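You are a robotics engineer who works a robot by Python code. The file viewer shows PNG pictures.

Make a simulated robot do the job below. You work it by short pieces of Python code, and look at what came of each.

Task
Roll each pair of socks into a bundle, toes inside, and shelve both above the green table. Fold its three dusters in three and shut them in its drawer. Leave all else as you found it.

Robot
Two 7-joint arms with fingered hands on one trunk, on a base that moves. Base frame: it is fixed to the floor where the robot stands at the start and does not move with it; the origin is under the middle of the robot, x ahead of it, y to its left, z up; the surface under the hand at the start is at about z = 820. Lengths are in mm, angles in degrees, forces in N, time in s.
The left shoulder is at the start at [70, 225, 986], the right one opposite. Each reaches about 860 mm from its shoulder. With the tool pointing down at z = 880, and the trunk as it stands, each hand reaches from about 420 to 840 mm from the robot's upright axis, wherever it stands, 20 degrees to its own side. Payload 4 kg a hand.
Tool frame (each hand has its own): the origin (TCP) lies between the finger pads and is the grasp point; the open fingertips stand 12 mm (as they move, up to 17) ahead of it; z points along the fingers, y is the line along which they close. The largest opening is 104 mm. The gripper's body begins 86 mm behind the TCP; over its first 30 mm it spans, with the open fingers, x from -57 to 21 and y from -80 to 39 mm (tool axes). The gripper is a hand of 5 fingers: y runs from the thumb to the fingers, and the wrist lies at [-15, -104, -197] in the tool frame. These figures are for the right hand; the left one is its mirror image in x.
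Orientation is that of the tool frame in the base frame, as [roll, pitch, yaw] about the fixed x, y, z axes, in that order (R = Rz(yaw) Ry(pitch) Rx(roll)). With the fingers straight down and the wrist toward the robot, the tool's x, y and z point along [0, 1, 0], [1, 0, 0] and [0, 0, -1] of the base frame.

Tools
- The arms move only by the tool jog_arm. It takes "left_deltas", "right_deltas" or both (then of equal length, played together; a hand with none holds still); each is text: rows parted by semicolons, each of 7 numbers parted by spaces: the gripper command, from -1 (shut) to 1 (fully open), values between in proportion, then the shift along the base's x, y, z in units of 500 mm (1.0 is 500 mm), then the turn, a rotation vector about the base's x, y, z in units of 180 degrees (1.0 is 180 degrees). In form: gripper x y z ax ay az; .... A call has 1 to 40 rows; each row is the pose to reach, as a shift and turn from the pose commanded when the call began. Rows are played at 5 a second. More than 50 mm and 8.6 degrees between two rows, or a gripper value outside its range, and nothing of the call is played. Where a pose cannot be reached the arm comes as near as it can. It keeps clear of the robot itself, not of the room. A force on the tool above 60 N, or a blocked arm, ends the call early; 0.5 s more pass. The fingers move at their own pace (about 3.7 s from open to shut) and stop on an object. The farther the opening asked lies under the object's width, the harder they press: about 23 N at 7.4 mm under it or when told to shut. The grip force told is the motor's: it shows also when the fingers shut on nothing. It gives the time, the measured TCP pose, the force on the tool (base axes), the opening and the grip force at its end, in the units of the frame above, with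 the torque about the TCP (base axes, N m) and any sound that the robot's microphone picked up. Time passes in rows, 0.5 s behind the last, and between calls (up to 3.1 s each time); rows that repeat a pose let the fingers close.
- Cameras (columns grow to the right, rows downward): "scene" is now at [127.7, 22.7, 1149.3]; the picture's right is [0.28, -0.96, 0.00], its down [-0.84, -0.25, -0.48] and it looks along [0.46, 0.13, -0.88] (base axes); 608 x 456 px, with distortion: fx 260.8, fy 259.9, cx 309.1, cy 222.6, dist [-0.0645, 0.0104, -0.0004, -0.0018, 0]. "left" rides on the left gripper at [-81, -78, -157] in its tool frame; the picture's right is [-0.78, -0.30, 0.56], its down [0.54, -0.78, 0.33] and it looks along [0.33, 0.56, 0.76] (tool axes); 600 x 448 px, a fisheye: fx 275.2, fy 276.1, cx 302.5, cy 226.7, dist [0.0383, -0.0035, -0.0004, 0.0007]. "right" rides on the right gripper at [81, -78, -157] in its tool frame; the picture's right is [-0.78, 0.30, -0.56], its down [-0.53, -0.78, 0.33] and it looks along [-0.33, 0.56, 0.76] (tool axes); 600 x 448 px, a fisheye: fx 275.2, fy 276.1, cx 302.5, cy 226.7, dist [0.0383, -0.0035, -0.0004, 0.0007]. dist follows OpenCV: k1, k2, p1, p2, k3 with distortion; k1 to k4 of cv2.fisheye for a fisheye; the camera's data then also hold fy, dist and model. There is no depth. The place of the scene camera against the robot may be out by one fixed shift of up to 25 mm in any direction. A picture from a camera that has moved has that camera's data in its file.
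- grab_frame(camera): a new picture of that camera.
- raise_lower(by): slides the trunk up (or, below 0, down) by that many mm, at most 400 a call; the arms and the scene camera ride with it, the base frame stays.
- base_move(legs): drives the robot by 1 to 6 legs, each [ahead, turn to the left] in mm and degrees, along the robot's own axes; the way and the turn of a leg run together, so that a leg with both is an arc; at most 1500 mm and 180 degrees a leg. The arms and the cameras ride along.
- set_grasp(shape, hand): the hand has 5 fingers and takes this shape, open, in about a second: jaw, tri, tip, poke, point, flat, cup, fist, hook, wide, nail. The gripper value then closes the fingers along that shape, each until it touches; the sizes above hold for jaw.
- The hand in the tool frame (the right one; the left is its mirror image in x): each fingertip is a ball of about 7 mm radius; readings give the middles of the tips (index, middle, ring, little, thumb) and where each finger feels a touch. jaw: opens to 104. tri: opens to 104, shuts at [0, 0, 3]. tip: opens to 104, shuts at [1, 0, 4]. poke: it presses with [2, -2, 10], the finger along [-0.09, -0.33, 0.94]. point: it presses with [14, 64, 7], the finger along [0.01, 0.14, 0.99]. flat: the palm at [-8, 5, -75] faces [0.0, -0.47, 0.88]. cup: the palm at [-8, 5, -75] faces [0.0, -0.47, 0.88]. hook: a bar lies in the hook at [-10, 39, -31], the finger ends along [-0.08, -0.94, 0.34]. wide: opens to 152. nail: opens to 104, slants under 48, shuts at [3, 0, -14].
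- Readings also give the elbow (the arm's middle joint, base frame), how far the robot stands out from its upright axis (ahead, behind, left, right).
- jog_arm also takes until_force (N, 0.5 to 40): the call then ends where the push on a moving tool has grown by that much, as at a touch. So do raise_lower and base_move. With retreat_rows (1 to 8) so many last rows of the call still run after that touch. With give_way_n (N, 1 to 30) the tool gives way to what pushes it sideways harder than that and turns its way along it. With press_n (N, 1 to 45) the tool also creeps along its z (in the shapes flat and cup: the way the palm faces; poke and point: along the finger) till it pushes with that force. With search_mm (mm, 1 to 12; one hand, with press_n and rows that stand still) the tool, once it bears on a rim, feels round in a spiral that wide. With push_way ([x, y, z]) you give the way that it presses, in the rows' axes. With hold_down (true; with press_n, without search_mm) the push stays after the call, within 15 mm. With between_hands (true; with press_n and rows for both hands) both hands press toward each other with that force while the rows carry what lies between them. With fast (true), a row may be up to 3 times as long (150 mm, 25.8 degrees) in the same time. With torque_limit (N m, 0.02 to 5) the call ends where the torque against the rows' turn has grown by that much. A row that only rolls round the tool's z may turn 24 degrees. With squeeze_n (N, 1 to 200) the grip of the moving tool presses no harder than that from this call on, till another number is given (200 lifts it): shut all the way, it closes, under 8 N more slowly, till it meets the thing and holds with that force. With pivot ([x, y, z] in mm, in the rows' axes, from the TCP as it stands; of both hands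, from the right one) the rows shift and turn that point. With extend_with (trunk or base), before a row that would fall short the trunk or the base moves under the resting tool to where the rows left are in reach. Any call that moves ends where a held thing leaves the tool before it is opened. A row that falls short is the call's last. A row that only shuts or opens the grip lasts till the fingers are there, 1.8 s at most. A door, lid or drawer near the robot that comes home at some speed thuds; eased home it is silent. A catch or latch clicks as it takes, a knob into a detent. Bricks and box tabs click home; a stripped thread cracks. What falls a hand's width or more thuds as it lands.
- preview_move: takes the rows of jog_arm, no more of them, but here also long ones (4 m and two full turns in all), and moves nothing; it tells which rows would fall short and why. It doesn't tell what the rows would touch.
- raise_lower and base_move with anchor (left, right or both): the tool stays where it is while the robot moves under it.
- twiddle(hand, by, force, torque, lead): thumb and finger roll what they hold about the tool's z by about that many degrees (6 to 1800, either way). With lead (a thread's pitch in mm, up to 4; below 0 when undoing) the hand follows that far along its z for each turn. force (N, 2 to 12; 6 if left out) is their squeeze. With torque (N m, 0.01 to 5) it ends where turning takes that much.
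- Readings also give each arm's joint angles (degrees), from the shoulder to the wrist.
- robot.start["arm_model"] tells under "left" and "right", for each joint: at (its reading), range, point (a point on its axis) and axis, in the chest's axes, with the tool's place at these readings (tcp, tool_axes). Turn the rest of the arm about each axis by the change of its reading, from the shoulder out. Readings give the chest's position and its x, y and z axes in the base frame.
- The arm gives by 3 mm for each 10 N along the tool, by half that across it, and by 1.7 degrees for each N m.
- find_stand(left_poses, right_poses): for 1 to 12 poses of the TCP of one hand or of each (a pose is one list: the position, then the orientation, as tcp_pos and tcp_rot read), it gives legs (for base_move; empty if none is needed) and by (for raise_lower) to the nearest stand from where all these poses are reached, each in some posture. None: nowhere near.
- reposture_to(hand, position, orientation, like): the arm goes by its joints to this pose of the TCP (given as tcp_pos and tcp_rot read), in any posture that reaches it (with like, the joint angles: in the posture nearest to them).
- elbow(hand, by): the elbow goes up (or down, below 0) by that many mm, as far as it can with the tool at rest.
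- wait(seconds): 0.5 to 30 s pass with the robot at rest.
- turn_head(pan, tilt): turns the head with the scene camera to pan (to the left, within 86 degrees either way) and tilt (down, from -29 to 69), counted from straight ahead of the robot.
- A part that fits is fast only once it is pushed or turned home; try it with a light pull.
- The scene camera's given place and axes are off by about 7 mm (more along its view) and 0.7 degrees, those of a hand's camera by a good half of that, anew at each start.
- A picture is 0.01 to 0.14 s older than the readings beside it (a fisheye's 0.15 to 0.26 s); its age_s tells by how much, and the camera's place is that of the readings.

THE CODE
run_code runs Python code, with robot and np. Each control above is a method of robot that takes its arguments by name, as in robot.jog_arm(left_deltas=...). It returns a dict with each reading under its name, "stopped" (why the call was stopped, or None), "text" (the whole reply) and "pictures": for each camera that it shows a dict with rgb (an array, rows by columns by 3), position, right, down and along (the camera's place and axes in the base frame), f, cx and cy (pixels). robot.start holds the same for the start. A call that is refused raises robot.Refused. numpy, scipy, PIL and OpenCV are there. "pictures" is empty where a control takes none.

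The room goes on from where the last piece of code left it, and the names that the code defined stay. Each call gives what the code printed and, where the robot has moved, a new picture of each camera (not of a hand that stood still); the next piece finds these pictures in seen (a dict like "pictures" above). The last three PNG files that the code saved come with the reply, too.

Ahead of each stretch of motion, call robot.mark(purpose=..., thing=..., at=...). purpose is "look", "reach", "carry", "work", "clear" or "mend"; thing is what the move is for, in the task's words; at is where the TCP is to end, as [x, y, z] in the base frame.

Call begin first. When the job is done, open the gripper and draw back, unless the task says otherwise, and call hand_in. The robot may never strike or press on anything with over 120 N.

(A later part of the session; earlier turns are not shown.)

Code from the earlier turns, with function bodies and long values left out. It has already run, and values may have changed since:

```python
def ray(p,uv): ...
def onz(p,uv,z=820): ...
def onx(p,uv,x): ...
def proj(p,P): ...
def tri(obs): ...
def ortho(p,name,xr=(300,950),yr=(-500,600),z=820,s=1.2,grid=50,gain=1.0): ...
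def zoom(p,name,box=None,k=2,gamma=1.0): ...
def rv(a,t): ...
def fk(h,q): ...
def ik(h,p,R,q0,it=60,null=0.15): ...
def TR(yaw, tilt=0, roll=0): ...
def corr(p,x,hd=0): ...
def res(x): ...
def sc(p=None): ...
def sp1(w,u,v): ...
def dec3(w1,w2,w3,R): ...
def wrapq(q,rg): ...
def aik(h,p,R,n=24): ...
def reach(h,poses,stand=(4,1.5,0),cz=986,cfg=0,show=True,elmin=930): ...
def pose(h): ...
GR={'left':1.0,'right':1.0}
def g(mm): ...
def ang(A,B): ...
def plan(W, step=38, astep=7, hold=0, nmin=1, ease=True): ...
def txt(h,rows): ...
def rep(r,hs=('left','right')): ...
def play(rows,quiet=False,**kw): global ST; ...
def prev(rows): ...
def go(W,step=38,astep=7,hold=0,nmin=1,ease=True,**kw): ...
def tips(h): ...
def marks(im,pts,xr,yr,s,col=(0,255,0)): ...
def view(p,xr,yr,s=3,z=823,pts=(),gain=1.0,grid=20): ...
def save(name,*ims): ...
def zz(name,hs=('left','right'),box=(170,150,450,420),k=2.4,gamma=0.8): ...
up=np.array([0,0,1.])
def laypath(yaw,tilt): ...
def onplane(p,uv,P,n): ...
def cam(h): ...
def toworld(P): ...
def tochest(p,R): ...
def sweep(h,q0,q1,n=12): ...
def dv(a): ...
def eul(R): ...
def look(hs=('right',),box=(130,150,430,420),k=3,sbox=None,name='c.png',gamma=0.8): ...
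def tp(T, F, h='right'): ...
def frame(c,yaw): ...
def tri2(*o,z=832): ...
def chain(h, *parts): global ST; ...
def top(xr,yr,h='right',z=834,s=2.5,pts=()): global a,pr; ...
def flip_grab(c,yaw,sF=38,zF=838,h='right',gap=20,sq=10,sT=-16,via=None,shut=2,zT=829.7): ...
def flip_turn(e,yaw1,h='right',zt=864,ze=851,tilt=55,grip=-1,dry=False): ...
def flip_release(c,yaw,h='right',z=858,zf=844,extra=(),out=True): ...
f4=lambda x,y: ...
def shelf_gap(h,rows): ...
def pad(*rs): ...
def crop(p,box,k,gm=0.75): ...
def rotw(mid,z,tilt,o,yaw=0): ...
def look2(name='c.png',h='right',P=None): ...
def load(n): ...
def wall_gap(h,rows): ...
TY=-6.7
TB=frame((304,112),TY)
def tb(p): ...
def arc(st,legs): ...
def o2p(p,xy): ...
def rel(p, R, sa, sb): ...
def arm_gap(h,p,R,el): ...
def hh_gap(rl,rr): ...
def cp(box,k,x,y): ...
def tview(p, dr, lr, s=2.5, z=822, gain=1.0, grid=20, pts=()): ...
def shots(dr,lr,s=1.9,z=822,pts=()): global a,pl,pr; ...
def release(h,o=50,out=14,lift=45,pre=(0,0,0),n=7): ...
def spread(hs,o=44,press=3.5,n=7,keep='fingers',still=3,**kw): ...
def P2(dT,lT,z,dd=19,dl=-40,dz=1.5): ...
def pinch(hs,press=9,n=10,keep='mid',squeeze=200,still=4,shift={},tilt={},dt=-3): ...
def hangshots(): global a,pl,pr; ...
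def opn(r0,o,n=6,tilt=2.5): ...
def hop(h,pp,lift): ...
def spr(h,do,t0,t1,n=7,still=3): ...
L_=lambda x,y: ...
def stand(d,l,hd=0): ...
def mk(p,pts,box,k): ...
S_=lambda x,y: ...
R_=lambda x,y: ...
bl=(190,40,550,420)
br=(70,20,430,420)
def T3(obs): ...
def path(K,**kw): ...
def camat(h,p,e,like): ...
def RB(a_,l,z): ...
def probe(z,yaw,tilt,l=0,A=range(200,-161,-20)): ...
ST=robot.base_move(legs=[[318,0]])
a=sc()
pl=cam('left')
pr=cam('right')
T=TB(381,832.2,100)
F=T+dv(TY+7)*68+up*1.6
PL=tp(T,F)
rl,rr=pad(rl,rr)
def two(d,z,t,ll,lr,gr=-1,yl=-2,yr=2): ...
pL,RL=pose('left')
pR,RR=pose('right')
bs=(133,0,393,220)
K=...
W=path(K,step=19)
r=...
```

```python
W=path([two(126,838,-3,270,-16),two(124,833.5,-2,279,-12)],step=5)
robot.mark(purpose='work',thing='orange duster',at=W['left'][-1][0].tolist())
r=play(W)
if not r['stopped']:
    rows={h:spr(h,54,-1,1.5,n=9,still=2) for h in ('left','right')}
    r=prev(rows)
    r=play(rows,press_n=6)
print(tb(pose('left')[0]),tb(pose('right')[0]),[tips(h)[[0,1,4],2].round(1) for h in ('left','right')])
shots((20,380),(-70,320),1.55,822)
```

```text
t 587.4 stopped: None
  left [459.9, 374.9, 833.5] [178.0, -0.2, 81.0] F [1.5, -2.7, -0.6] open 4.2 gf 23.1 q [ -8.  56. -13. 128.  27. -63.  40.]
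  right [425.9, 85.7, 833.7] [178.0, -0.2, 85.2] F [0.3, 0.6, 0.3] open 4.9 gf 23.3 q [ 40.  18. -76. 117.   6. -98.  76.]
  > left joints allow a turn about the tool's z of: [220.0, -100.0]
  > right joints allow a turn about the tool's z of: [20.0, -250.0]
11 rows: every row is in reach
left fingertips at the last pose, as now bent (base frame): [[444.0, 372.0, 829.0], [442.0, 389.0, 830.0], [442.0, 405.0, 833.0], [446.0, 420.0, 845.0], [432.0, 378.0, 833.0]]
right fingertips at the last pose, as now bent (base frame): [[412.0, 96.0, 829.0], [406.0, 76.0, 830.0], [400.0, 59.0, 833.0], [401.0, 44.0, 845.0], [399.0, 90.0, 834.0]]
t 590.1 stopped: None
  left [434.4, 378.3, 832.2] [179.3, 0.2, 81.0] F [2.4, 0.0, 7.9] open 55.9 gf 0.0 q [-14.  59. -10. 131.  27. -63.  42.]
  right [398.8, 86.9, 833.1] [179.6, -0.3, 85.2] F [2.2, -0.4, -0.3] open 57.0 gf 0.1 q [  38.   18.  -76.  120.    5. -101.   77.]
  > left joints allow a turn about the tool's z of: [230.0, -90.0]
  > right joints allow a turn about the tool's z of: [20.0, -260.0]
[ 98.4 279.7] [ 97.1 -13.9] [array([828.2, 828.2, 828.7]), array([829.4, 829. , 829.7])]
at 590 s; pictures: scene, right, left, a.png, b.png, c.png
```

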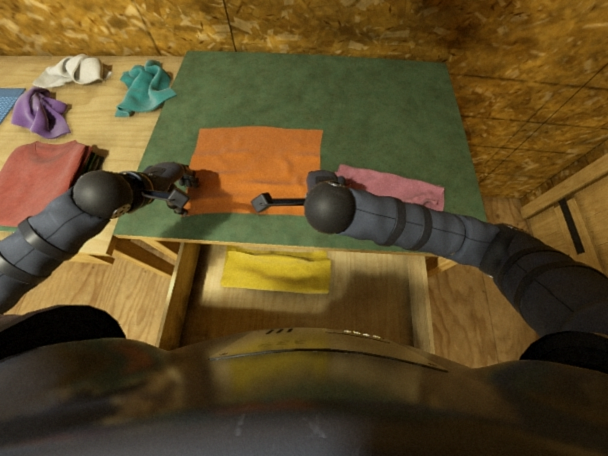

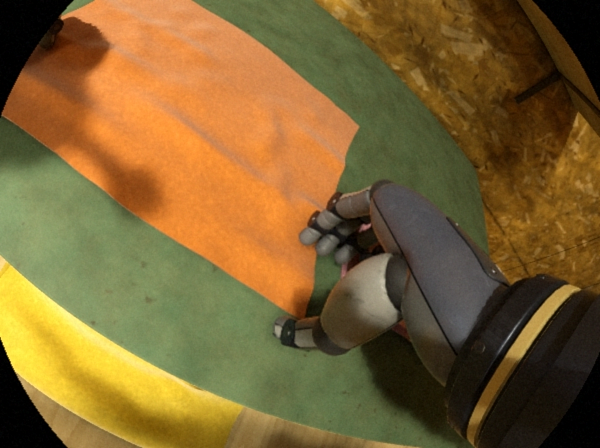

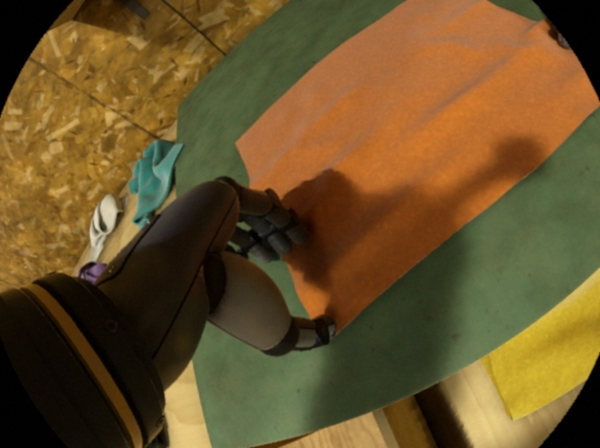

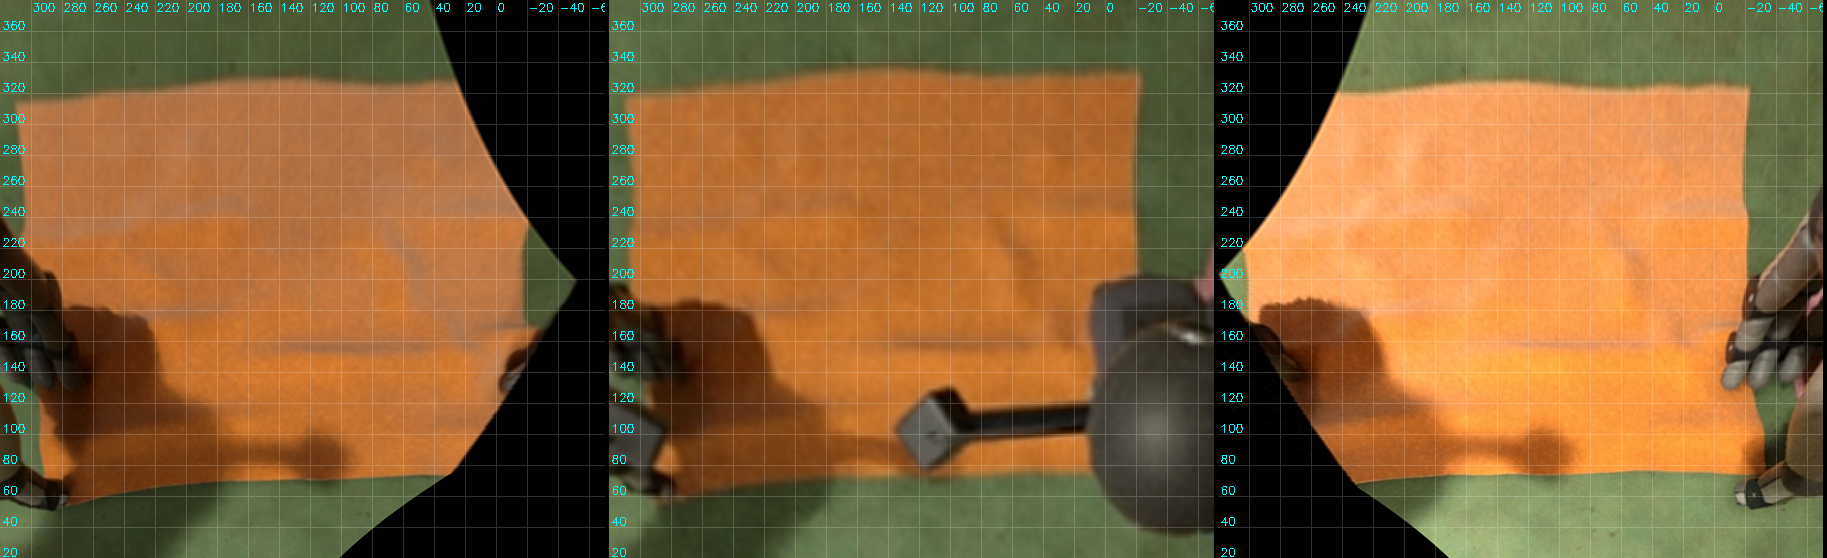

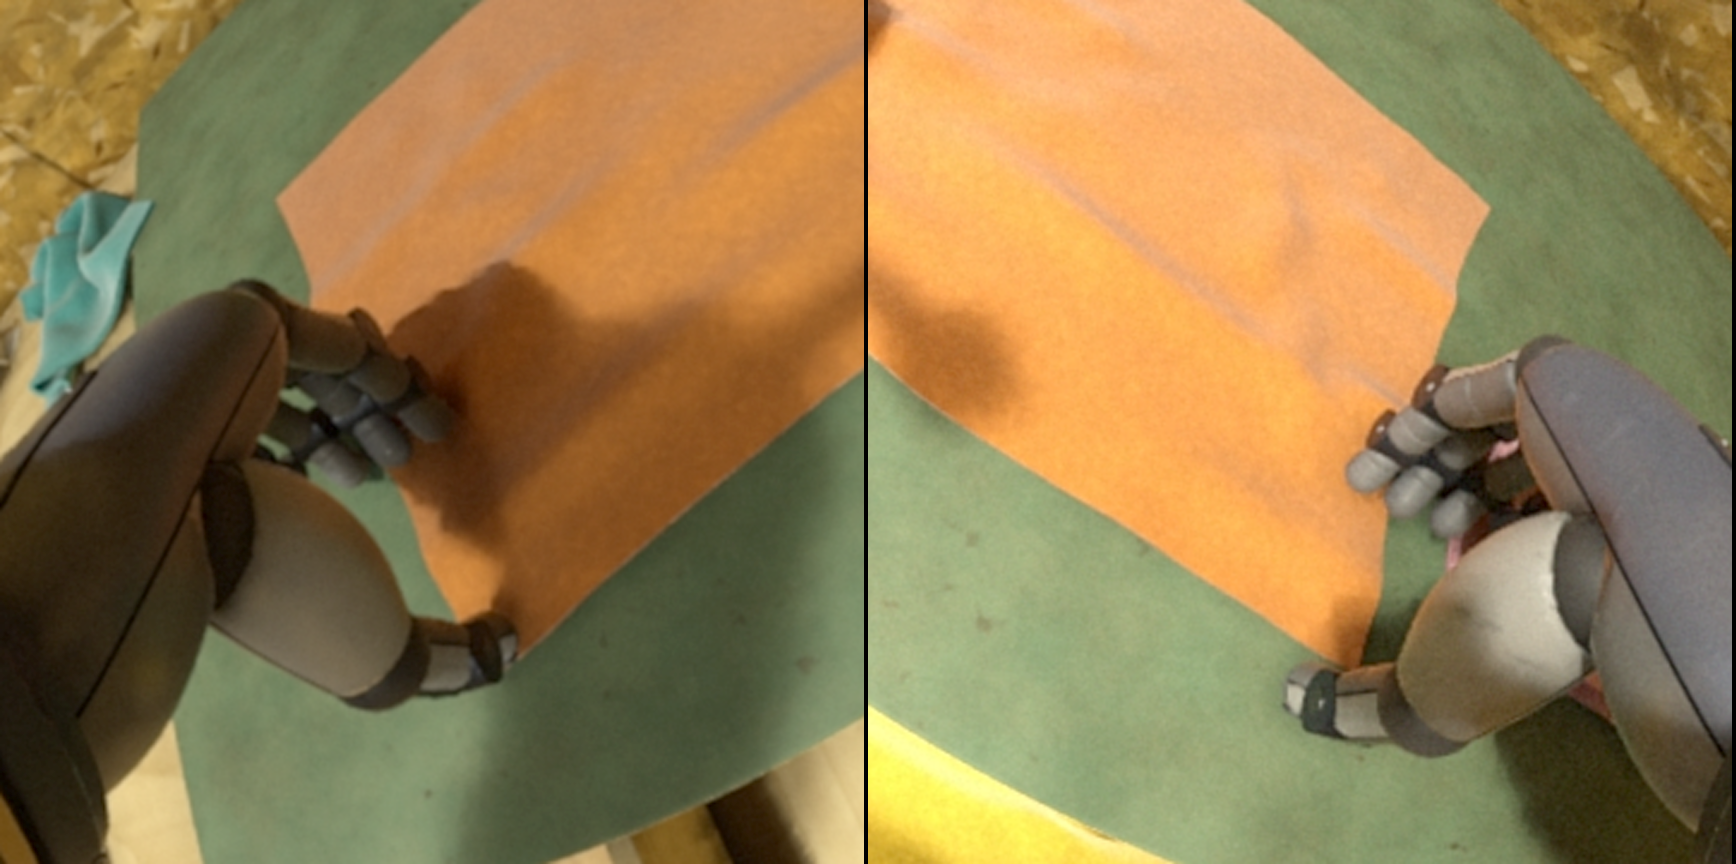

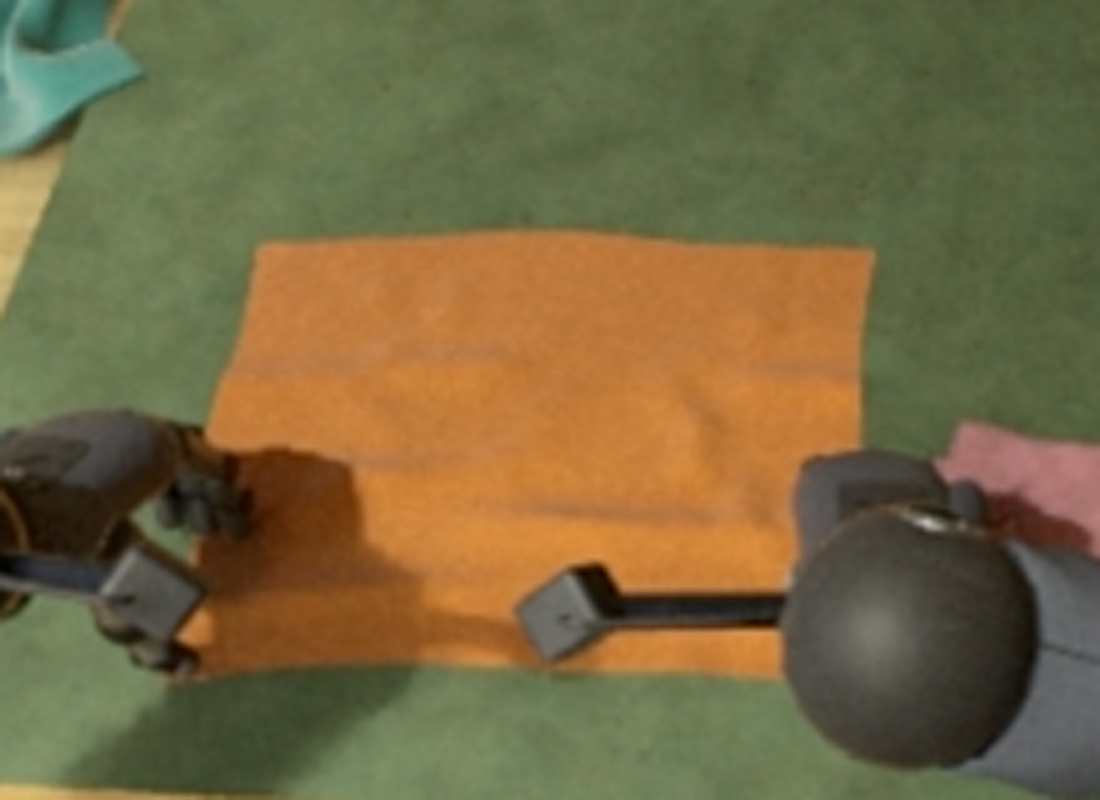

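```python
PL=(TB(232,836,287),TR(TY+1,-1.2),g(66));PR=(TB(241,836,-4),TR(TY+2,-1.2),g(66))
W={}
for h,P in (('left',PL),('right',PR)):
    p,R=pose(h);dd=P[0]-p
    W[h]=[(p+up*13+dd*0.03,R,GR[h]),(p+dd*0.45+up*24,P[1],P[2]),(P[0]+up*15-dd*0.04,P[1],P[2]),P]
W=plan(W,step=20)
print(hh_gap(W['left'],W['right']));r=prev(W)
robot.mark(purpose='reach',thing='orange duster',at=PL[0].tolist())
r=play(W)
for h in ('left','right'): print(h,tb(pose(h)[0]),tips(h)[[0,1,4],2].round(1))
shots((20,380),(-70,340),1.5,822,pts=list(tips('left')[[0,1,4]])+list(tips('right')[[0,1,4]]))
```

```text
79
10 rows: every row is in reach
left fingertips at the last pose, as now bent (base frame): [[602.0, 361.0, 827.0], [603.0, 378.0, 827.0], [605.0, 394.0, 831.0], [609.0, 409.0, 843.0], [532.0, 374.0, 827.0]]
right fingertips at the last pose, as now bent (base frame): [[579.0, 84.0, 832.0], [578.0, 67.0, 832.0], [577.0, 50.0, 837.0], [578.0, 35.0, 849.0], [506.0, 84.0, 832.0]]
t 592.6 stopped: None
  left [566.5, 370.3, 832.3] [178.9, 0.0, 84.4] F [0.0, 1.2, 3.3] open 64.6 gf 0.0 q [ 16.  46. -22. 108.  30. -68.  31.]
  right [542.6, 80.5, 835.3] [178.8, 0.2, 85.2] F [-0.6, 0.1, 0.8] open 65.0 gf 0.1 q [ 48.  13. -69.  95.  14. -85.  67.]
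  > left joints allow a turn about the tool's z of: [200.0, -120.0]
  > right joints allow a turn about the tool's z of: [50.0, -160.0]
left [230.6 287.2] [829.3 829.5 828.9]
right [240.6  -3.4] [832.4 832.6 831.5]
at 593 s; pictures: scene, right, left, a.png, b.png, c.png
```

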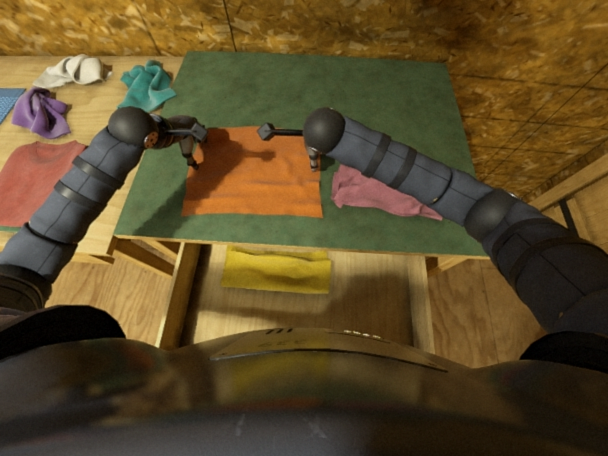

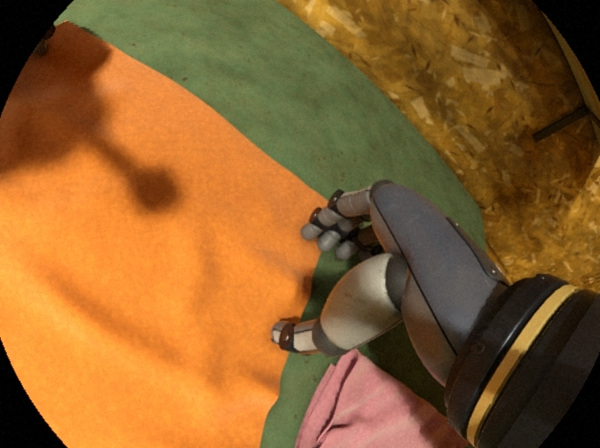

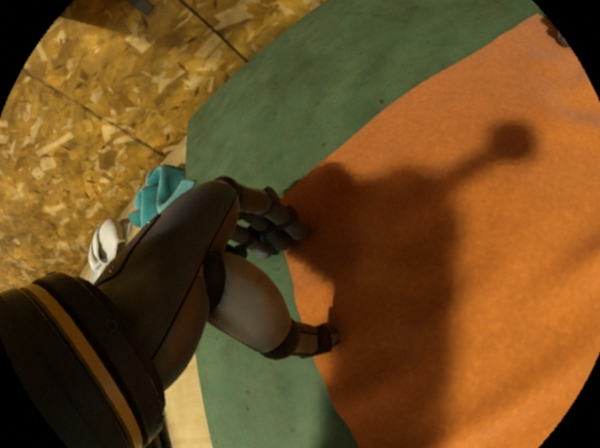

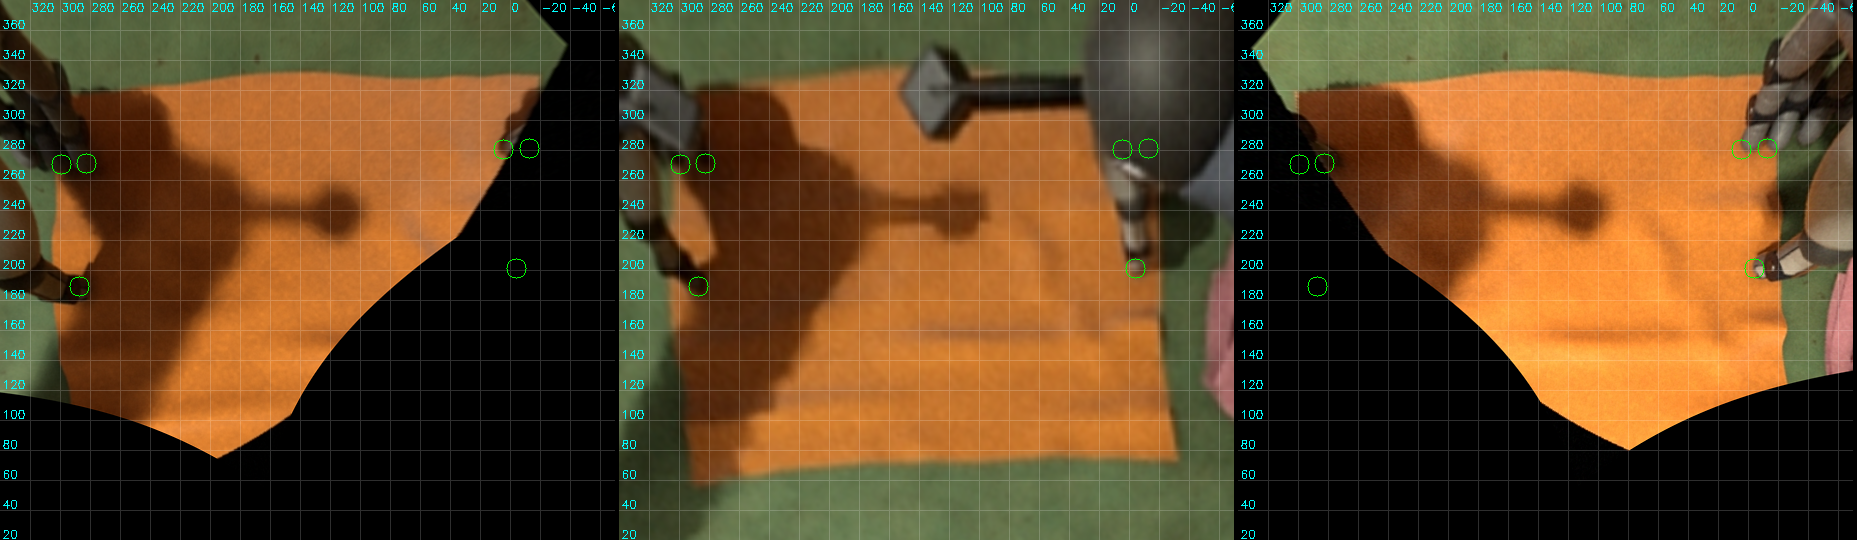

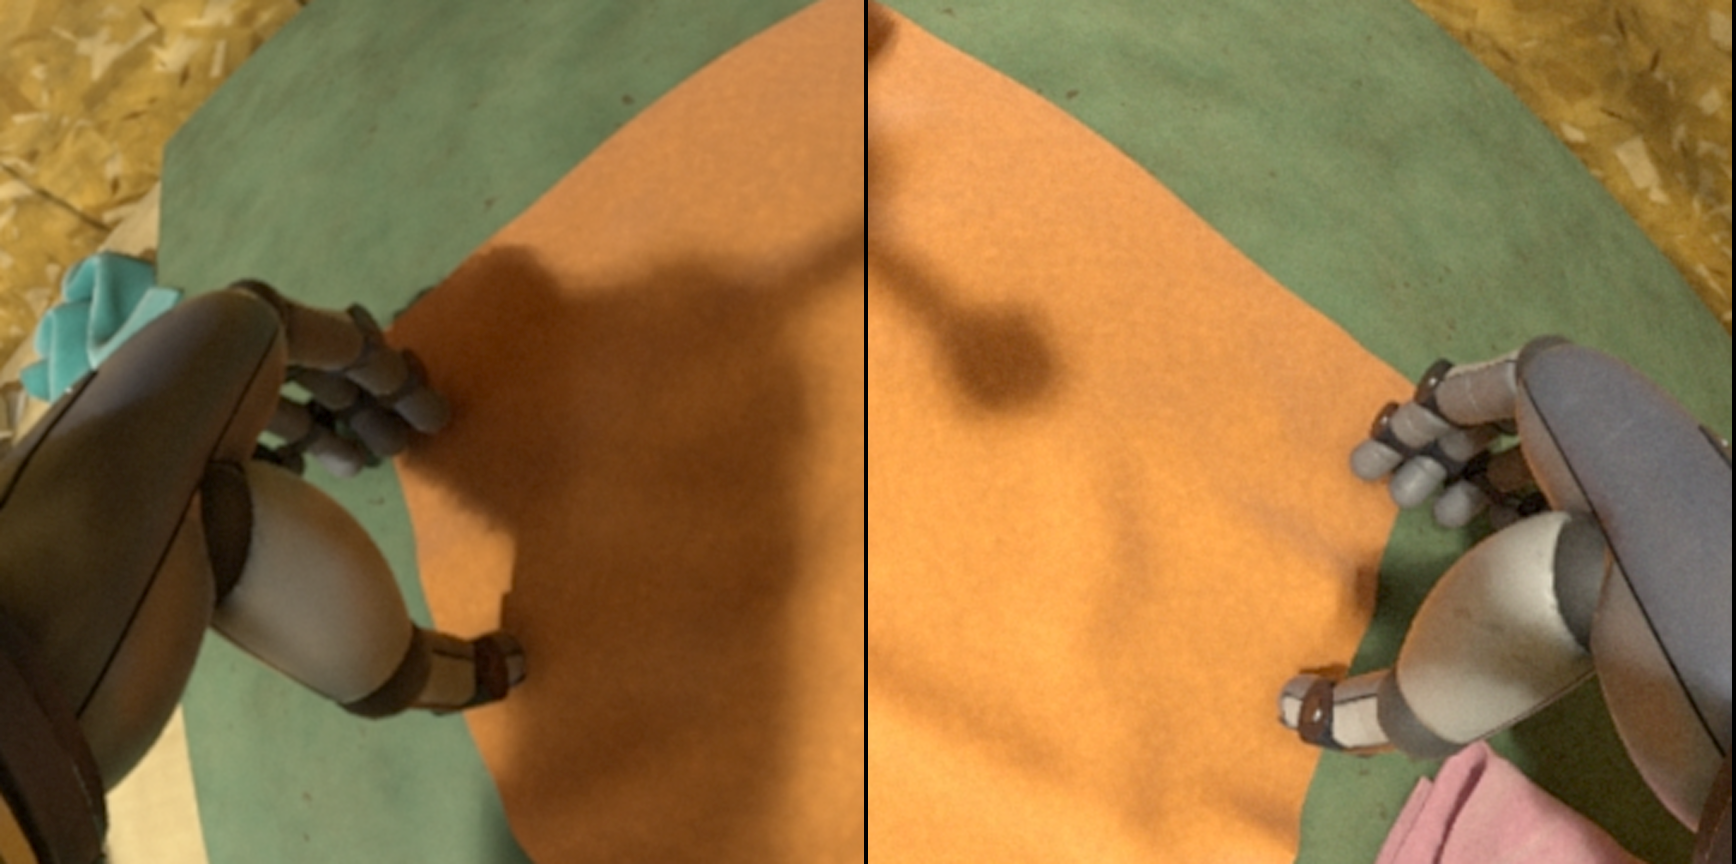

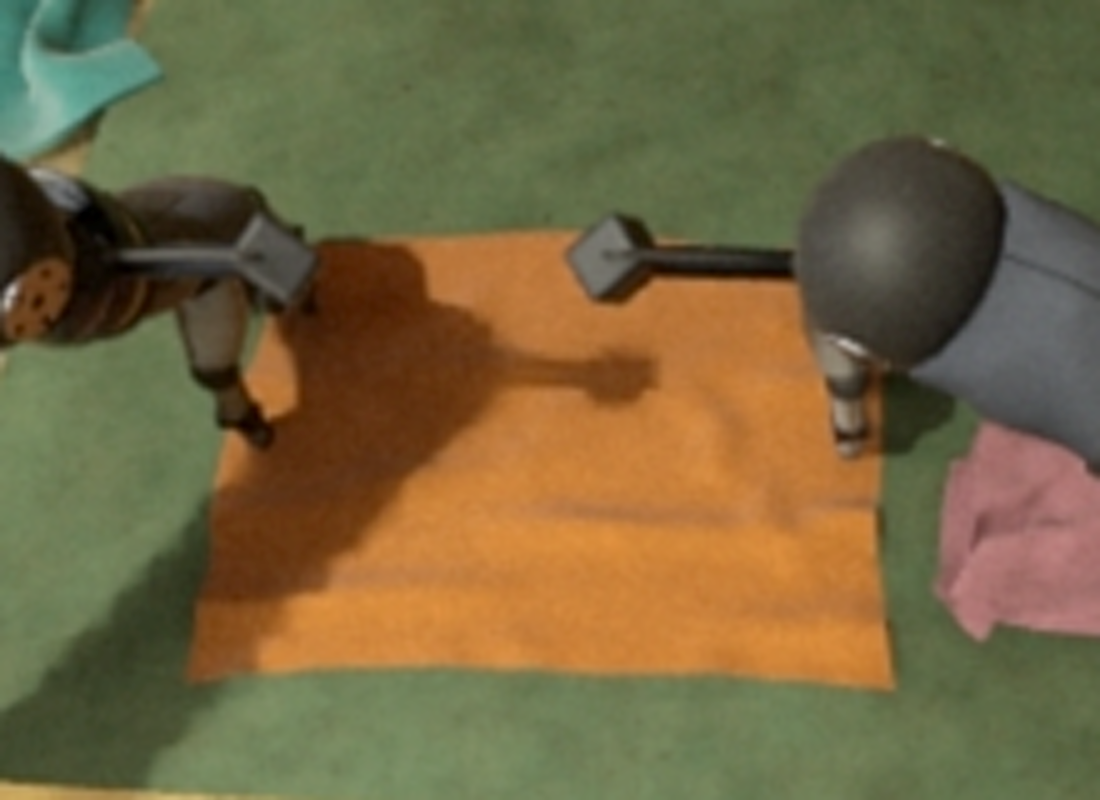

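```python
rows={}
for h,z in (('left',838),('right',837)):
    p,R=pose(h);q=p+dv(TY)*7;q[2]=z;e=q.copy();e[2]=834.5
    rows[h]=[(p+up*(z-p[2])*0.9+dv(TY)*1,R,GR[h]),(q,R,GR[h]),(e,R,GR[h])]
robot.mark(purpose='work',thing='orange duster',at=rows['left'][-1][0].tolist())
r=play(rows,quiet=True)
for h in ('left','right'): print(h,tb(pose(h)[0]),tips(h)[[0,1,4],2].round(1))
r=pinch(['left','right'],press=9.5,n=11,still=3)
print(ST['left_fingertips'],ST['right_fingertips'])
shots((20,380),(-70,340),1.5,822)
```

```text
left [237.6 287.9] [829.7 829.9 829.2]
right [248.2  -3.2] [831.9 832.1 831. ]
{'left': (array([829.4, 829.6, 828.9]), 9.7), 'right': (array([829.3, 829.4, 829.3]), 9.6)}
t 597.8 stopped: None
  left [573.7, 369.6, 830.2] [175.0, 0.0, 84.3] F [-0.1, 2.2, 10.1] open 11.4 gf 23.4 q [ 14.  45. -22. 108.  27. -64.  32.]
  right [549.6, 81.3, 830.4] [175.2, -0.3, 85.4] F [0.2, 1.5, 10.1] open 10.6 gf 22.8 q [ 47.  14. -70.  94.  10. -82.  68.]
  > left_mean force: [-0.77, 2.94, 9.98]
  > right_mean force: [-0.72, -0.19, 9.87]
  > left joints allow a turn about the tool's z of: [200.0, -210.0]
  > right joints allow a turn about the tool's z of: [70.0, -160.0]
[[-5.7, 13.6, 2.9], [11.3, 9.8, 1.8], [27.1, 9.5, -0.3], [41.5, 12.2, -12.1], [-1.3, 0.9, -1.7]] [[4.7, 13.6, 2.9], [-10.5, 10.4, 2.3], [-26.9, 10.3, 0.5], [-42.2, 12.0, -12.6], [2.5, 0.3, -1.5]]
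at 598 s; pictures: scene, right, left, a.png, b.png, c.png
```

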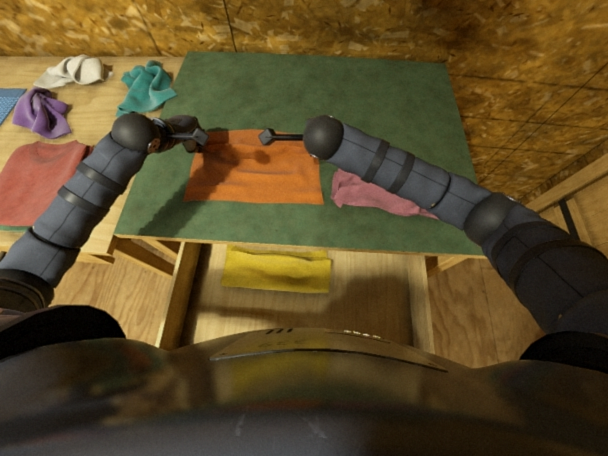

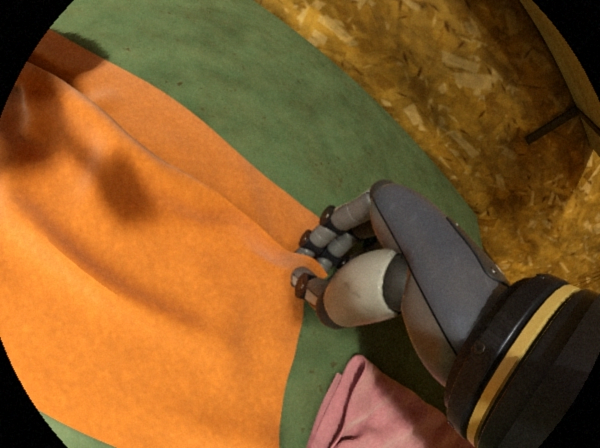

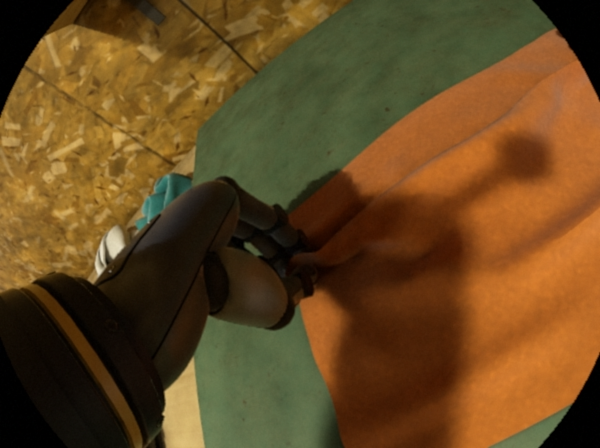

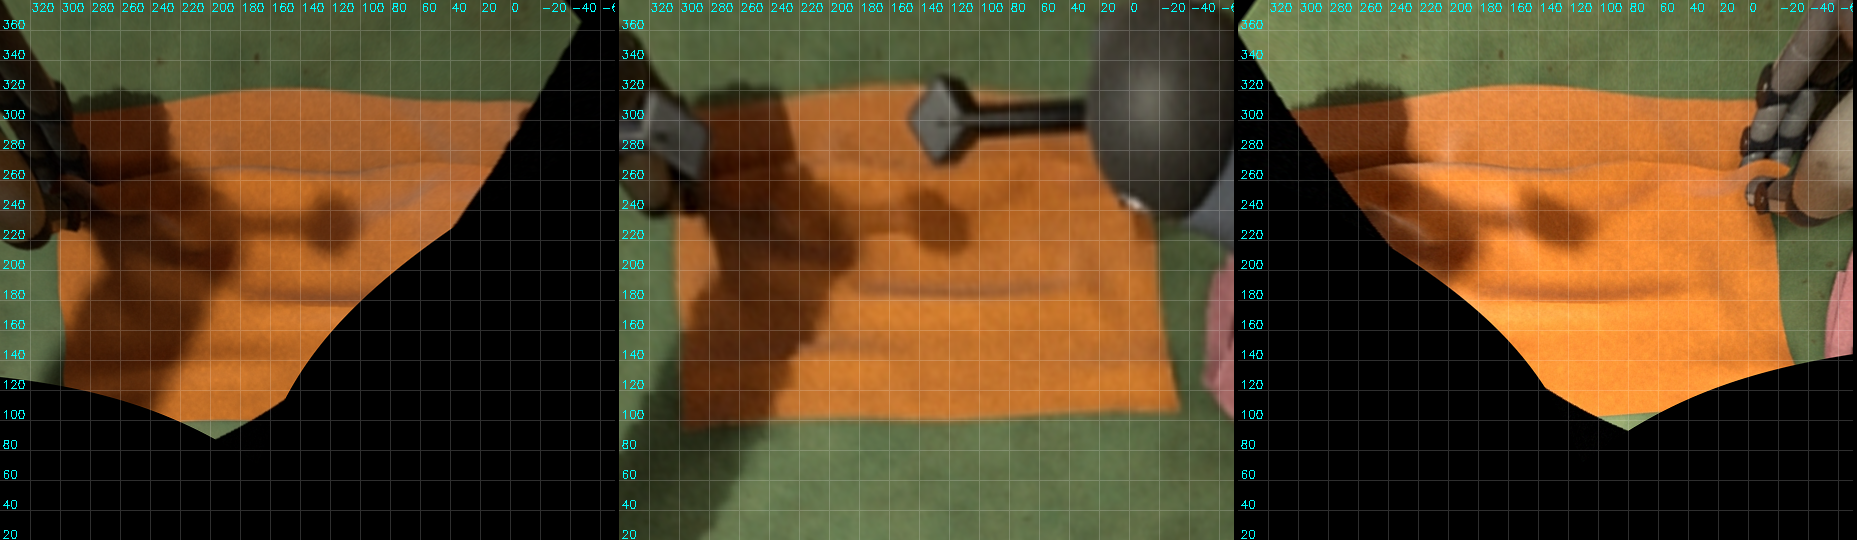

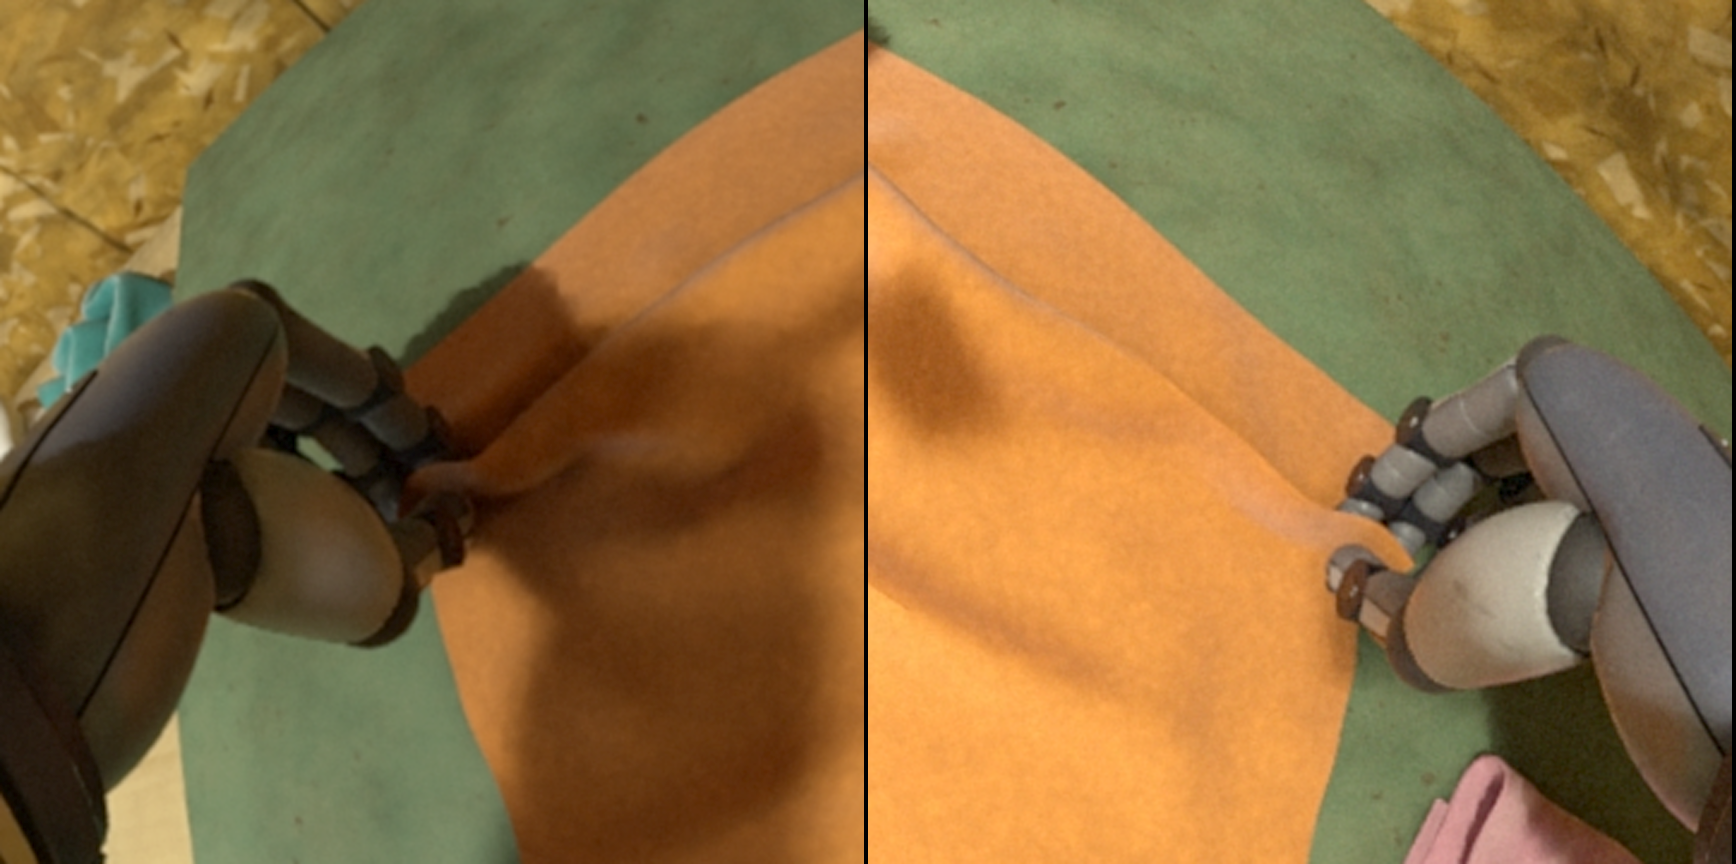

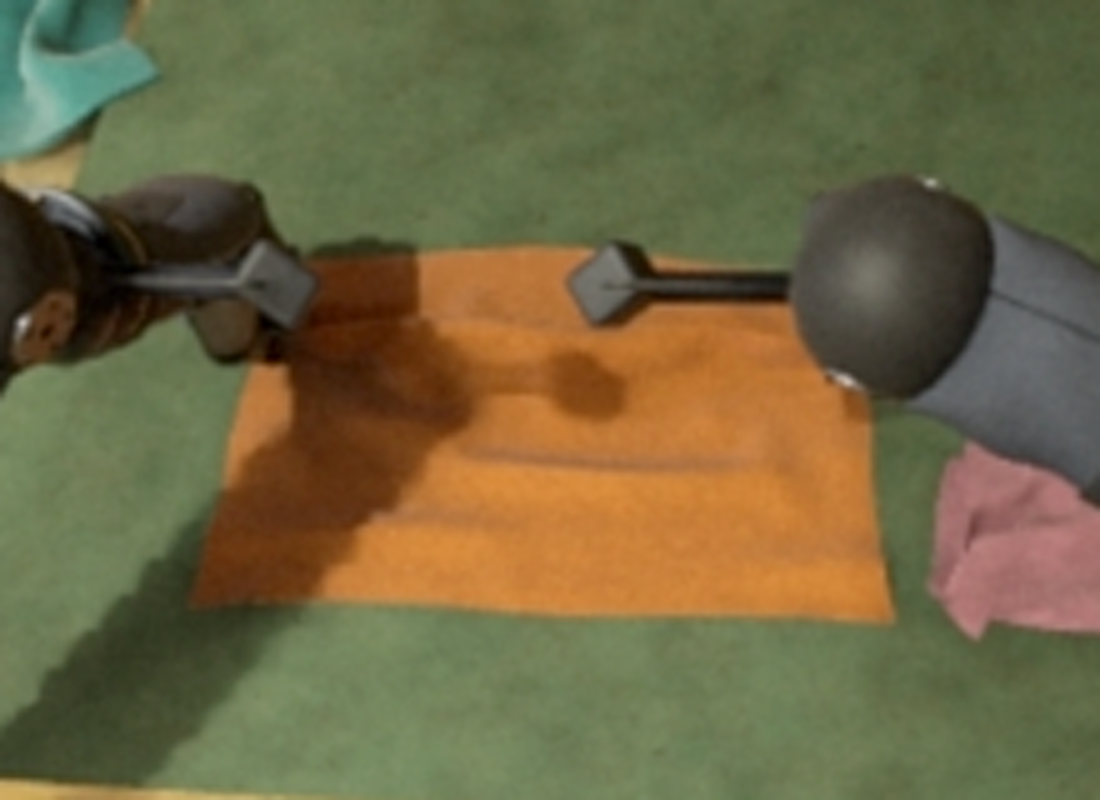

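```python
st0=np.array(ST['robot x, y, heading']);st1=arc(st0,[[-318,0]])
LL,LR=205,-88
E=two(-76,1022,-14,LL,LR,yl=-1,yr=1);W={}
for h in ('left','right'):
    p,R=pose(h);e=rel(E[h][0],E[h][1],st0,st1);dd=e[0]-p;side=dv(TY+90)*(dd@dv(TY+90))
    W[h]=[(p+up*22-dv(TY)*3,R,-1),(p+up*95-dv(TY)*14+side*0.04,None,-1),(p+up*165-dv(TY)*10+side*0.3,e[1],-1),(e[0],e[1],-1)]
W=plan(W,step=19);print(tb(W['left'][-1][0]),tb(W['right'][-1][0]));r=prev(W)
if 'every row' in r['text']:
    robot.mark(purpose='carry',thing='orange duster',at=E['left'][0].tolist())
    r=play(W)
    if not r['stopped'] and min(ST['left_opening'],ST['right_opening'])>1:
        ST=robot.base_move(legs=[[-318,0]]);rep(ST);print(ST['robot x, y, heading'],tb(ST['chest position']))
    print(tb(pose('left')[0]),tb(pose('right')[0]))
    print(hangshots())
```

```text
[242.  206.7] [242.  -86.3]
14 rows: every row is in reach
left fingertips at the last pose, as now bent (base frame): [[582.0, 281.0, 1014.0], [580.0, 299.0, 1014.0], [581.0, 315.0, 1016.0], [583.0, 330.0, 1028.0], [569.0, 287.0, 1016.0]]
right fingertips at the last pose, as now bent (base frame): [[550.0, 0.0, 1015.0], [544.0, -15.0, 1015.0], [541.0, -31.0, 1017.0], [538.0, -46.0, 1029.0], [535.0, -1.0, 1015.0]]
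t 601.2 stopped: None
  left [568.3, 289.1, 1013.0] [167.2, -0.4, 82.5] F [1.0, 1.4, -2.9] open 3.0 gf 23.2 q [ 35.  41. -25. 125.  28. -91.  38.]
  right [534.8, -4.1, 1014.7] [166.7, 0.5, 84.1] F [0.5, 0.3, -0.7] open 8.0 gf 23.6 q [  57.   25.  -57.  119.   20. -100.   61.]
  > left joints allow a turn about the tool's z of: [220.0, -40.0]
  > right joints allow a turn about the tool's z of: [20.0, -240.0]
t 603.5 stopped: None
  left [247.7, 330.9, 1015.1] [166.7, -0.4, 82.9] F [0.8, 2.3, -2.3] open 2.3 gf 23.4 q [ 35.  41. -25. 125.  28. -90.  38.]
  right [216.4, 37.7, 1015.9] [166.3, 0.5, 84.6] F [0.3, -0.8, -0.2] open 8.0 gf 23.4 q [  57.   25.  -57.  119.   19. -100.   62.]
[-315.4, 161.2, -6.0] [-624.7  -24.7]
[-81.5 210.8] [-78.3 -84. ]
(np.int64(156), np.int64(25))
at 605 s; pictures: scene, right, left, c.png, b.png
```

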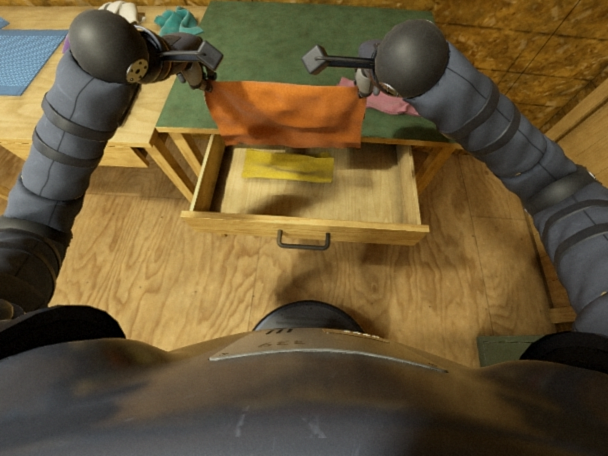

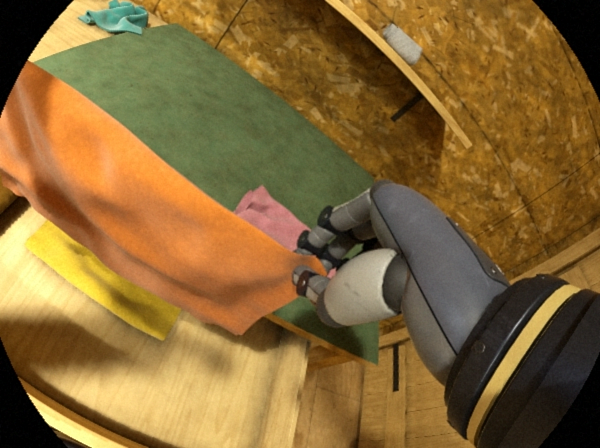

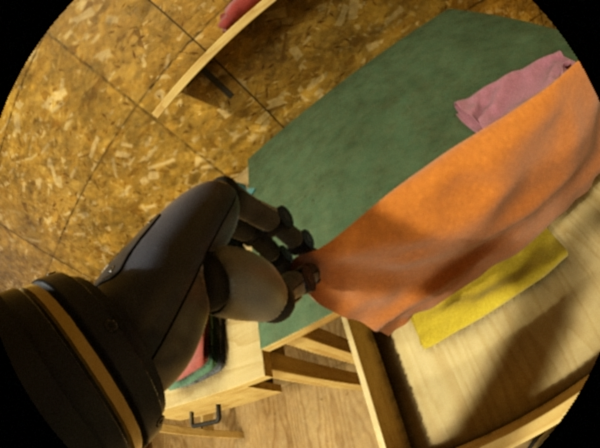

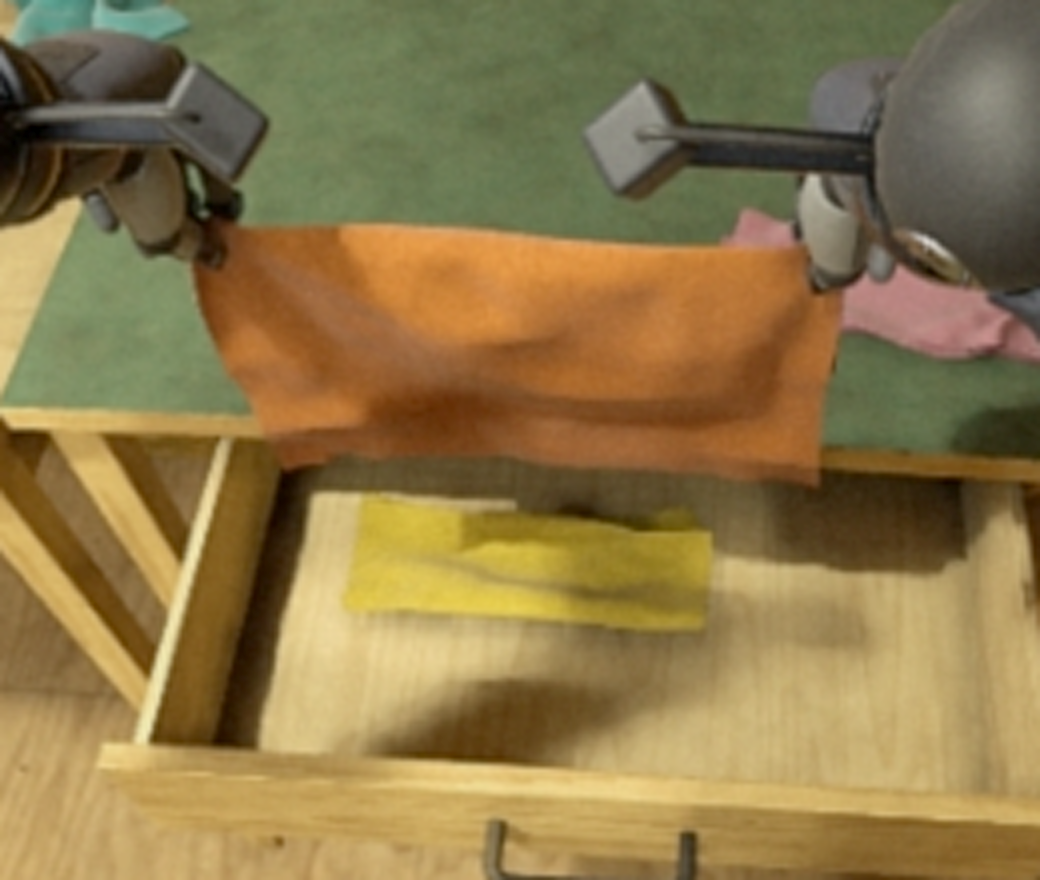

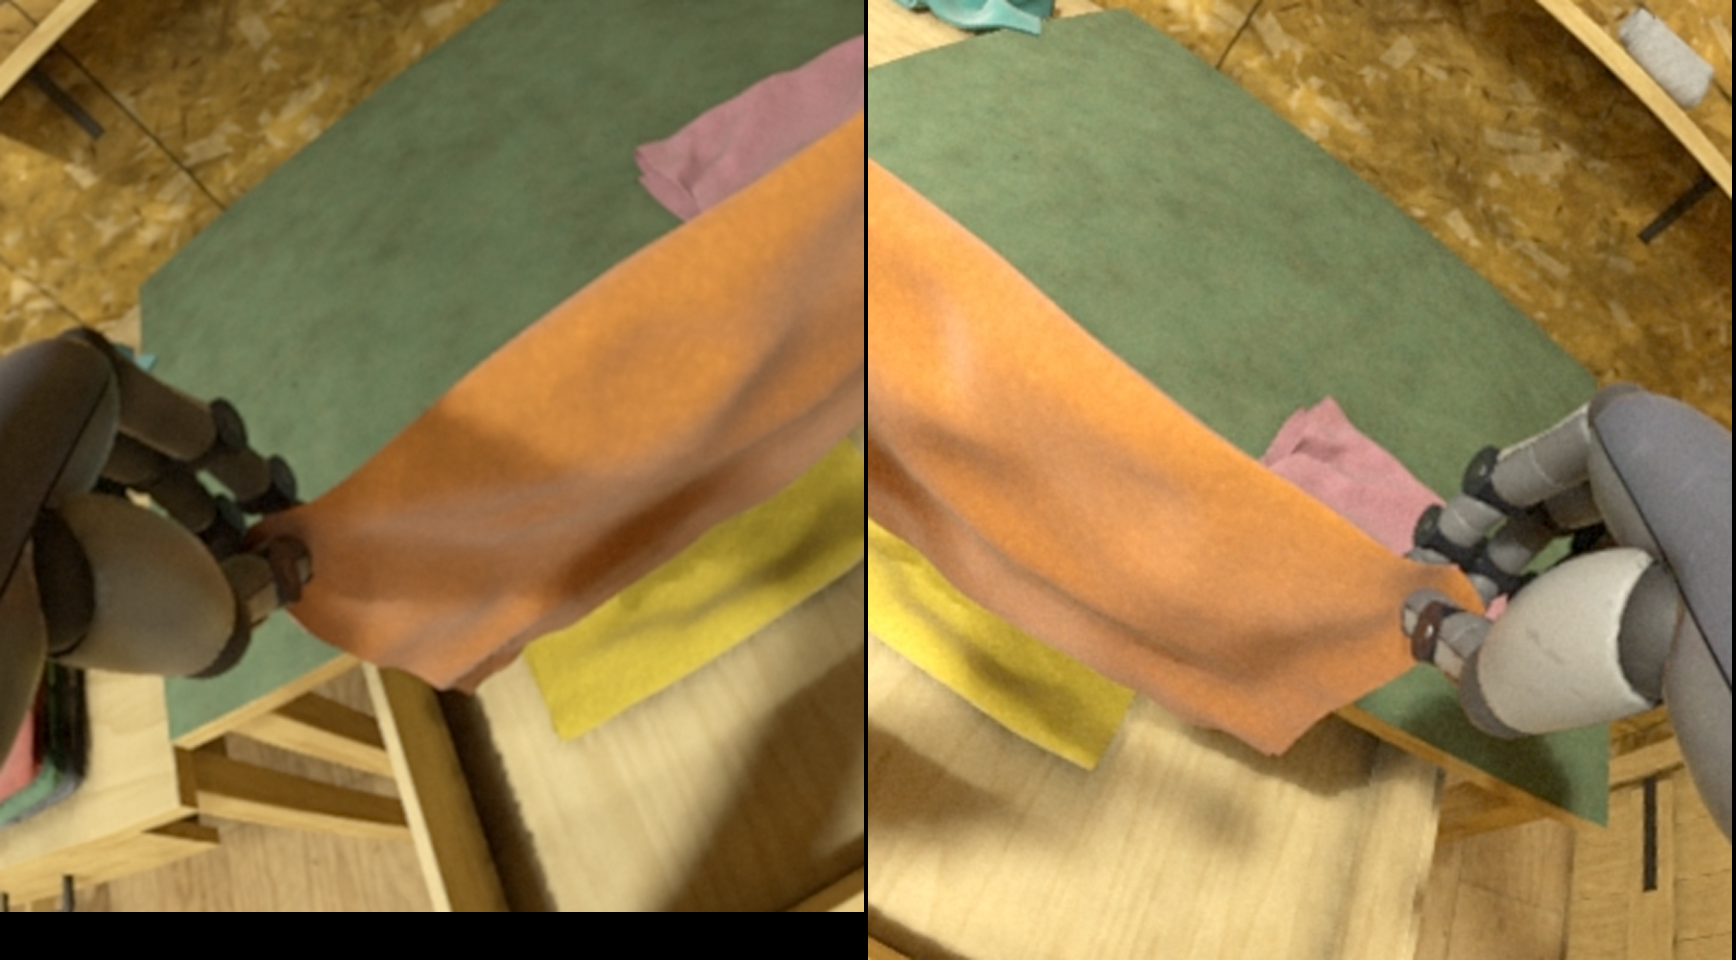

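```python
o=hangshots();bs=(o[0],o[1],o[0]+260,o[1]+220)
save('a.png',*[tview(p,(-300,60),(-290,310),1.0,793) for p in (pl,a,pr)])
save('b.png',*[tview(p,(-260,60),(-290,310),1.0,706) for p in (pl,a,pr)])
T3([(a,cp(bs,4,283,470)),(pl,cp(bl,2.4,475,692))]);T3([(a,cp(bs,4,818,487)),(pr,cp(br,2.4,1278-868,755))])
print(ST['left_fingertips'])
```

```text
[-81.4 211.6] 863 [0.4, 0.4]
[ -71.  -110.8] 865 [1.6, 1.6]
[[-8.3, 15.0, 4.9], [12.0, 6.8, 2.2], [26.7, 4.5, 0.6], [42.5, 6.7, -11.9], [-4.9, 2.0, 0.1]]
at 606 s; pictures: c.png, a.png, b.png
```

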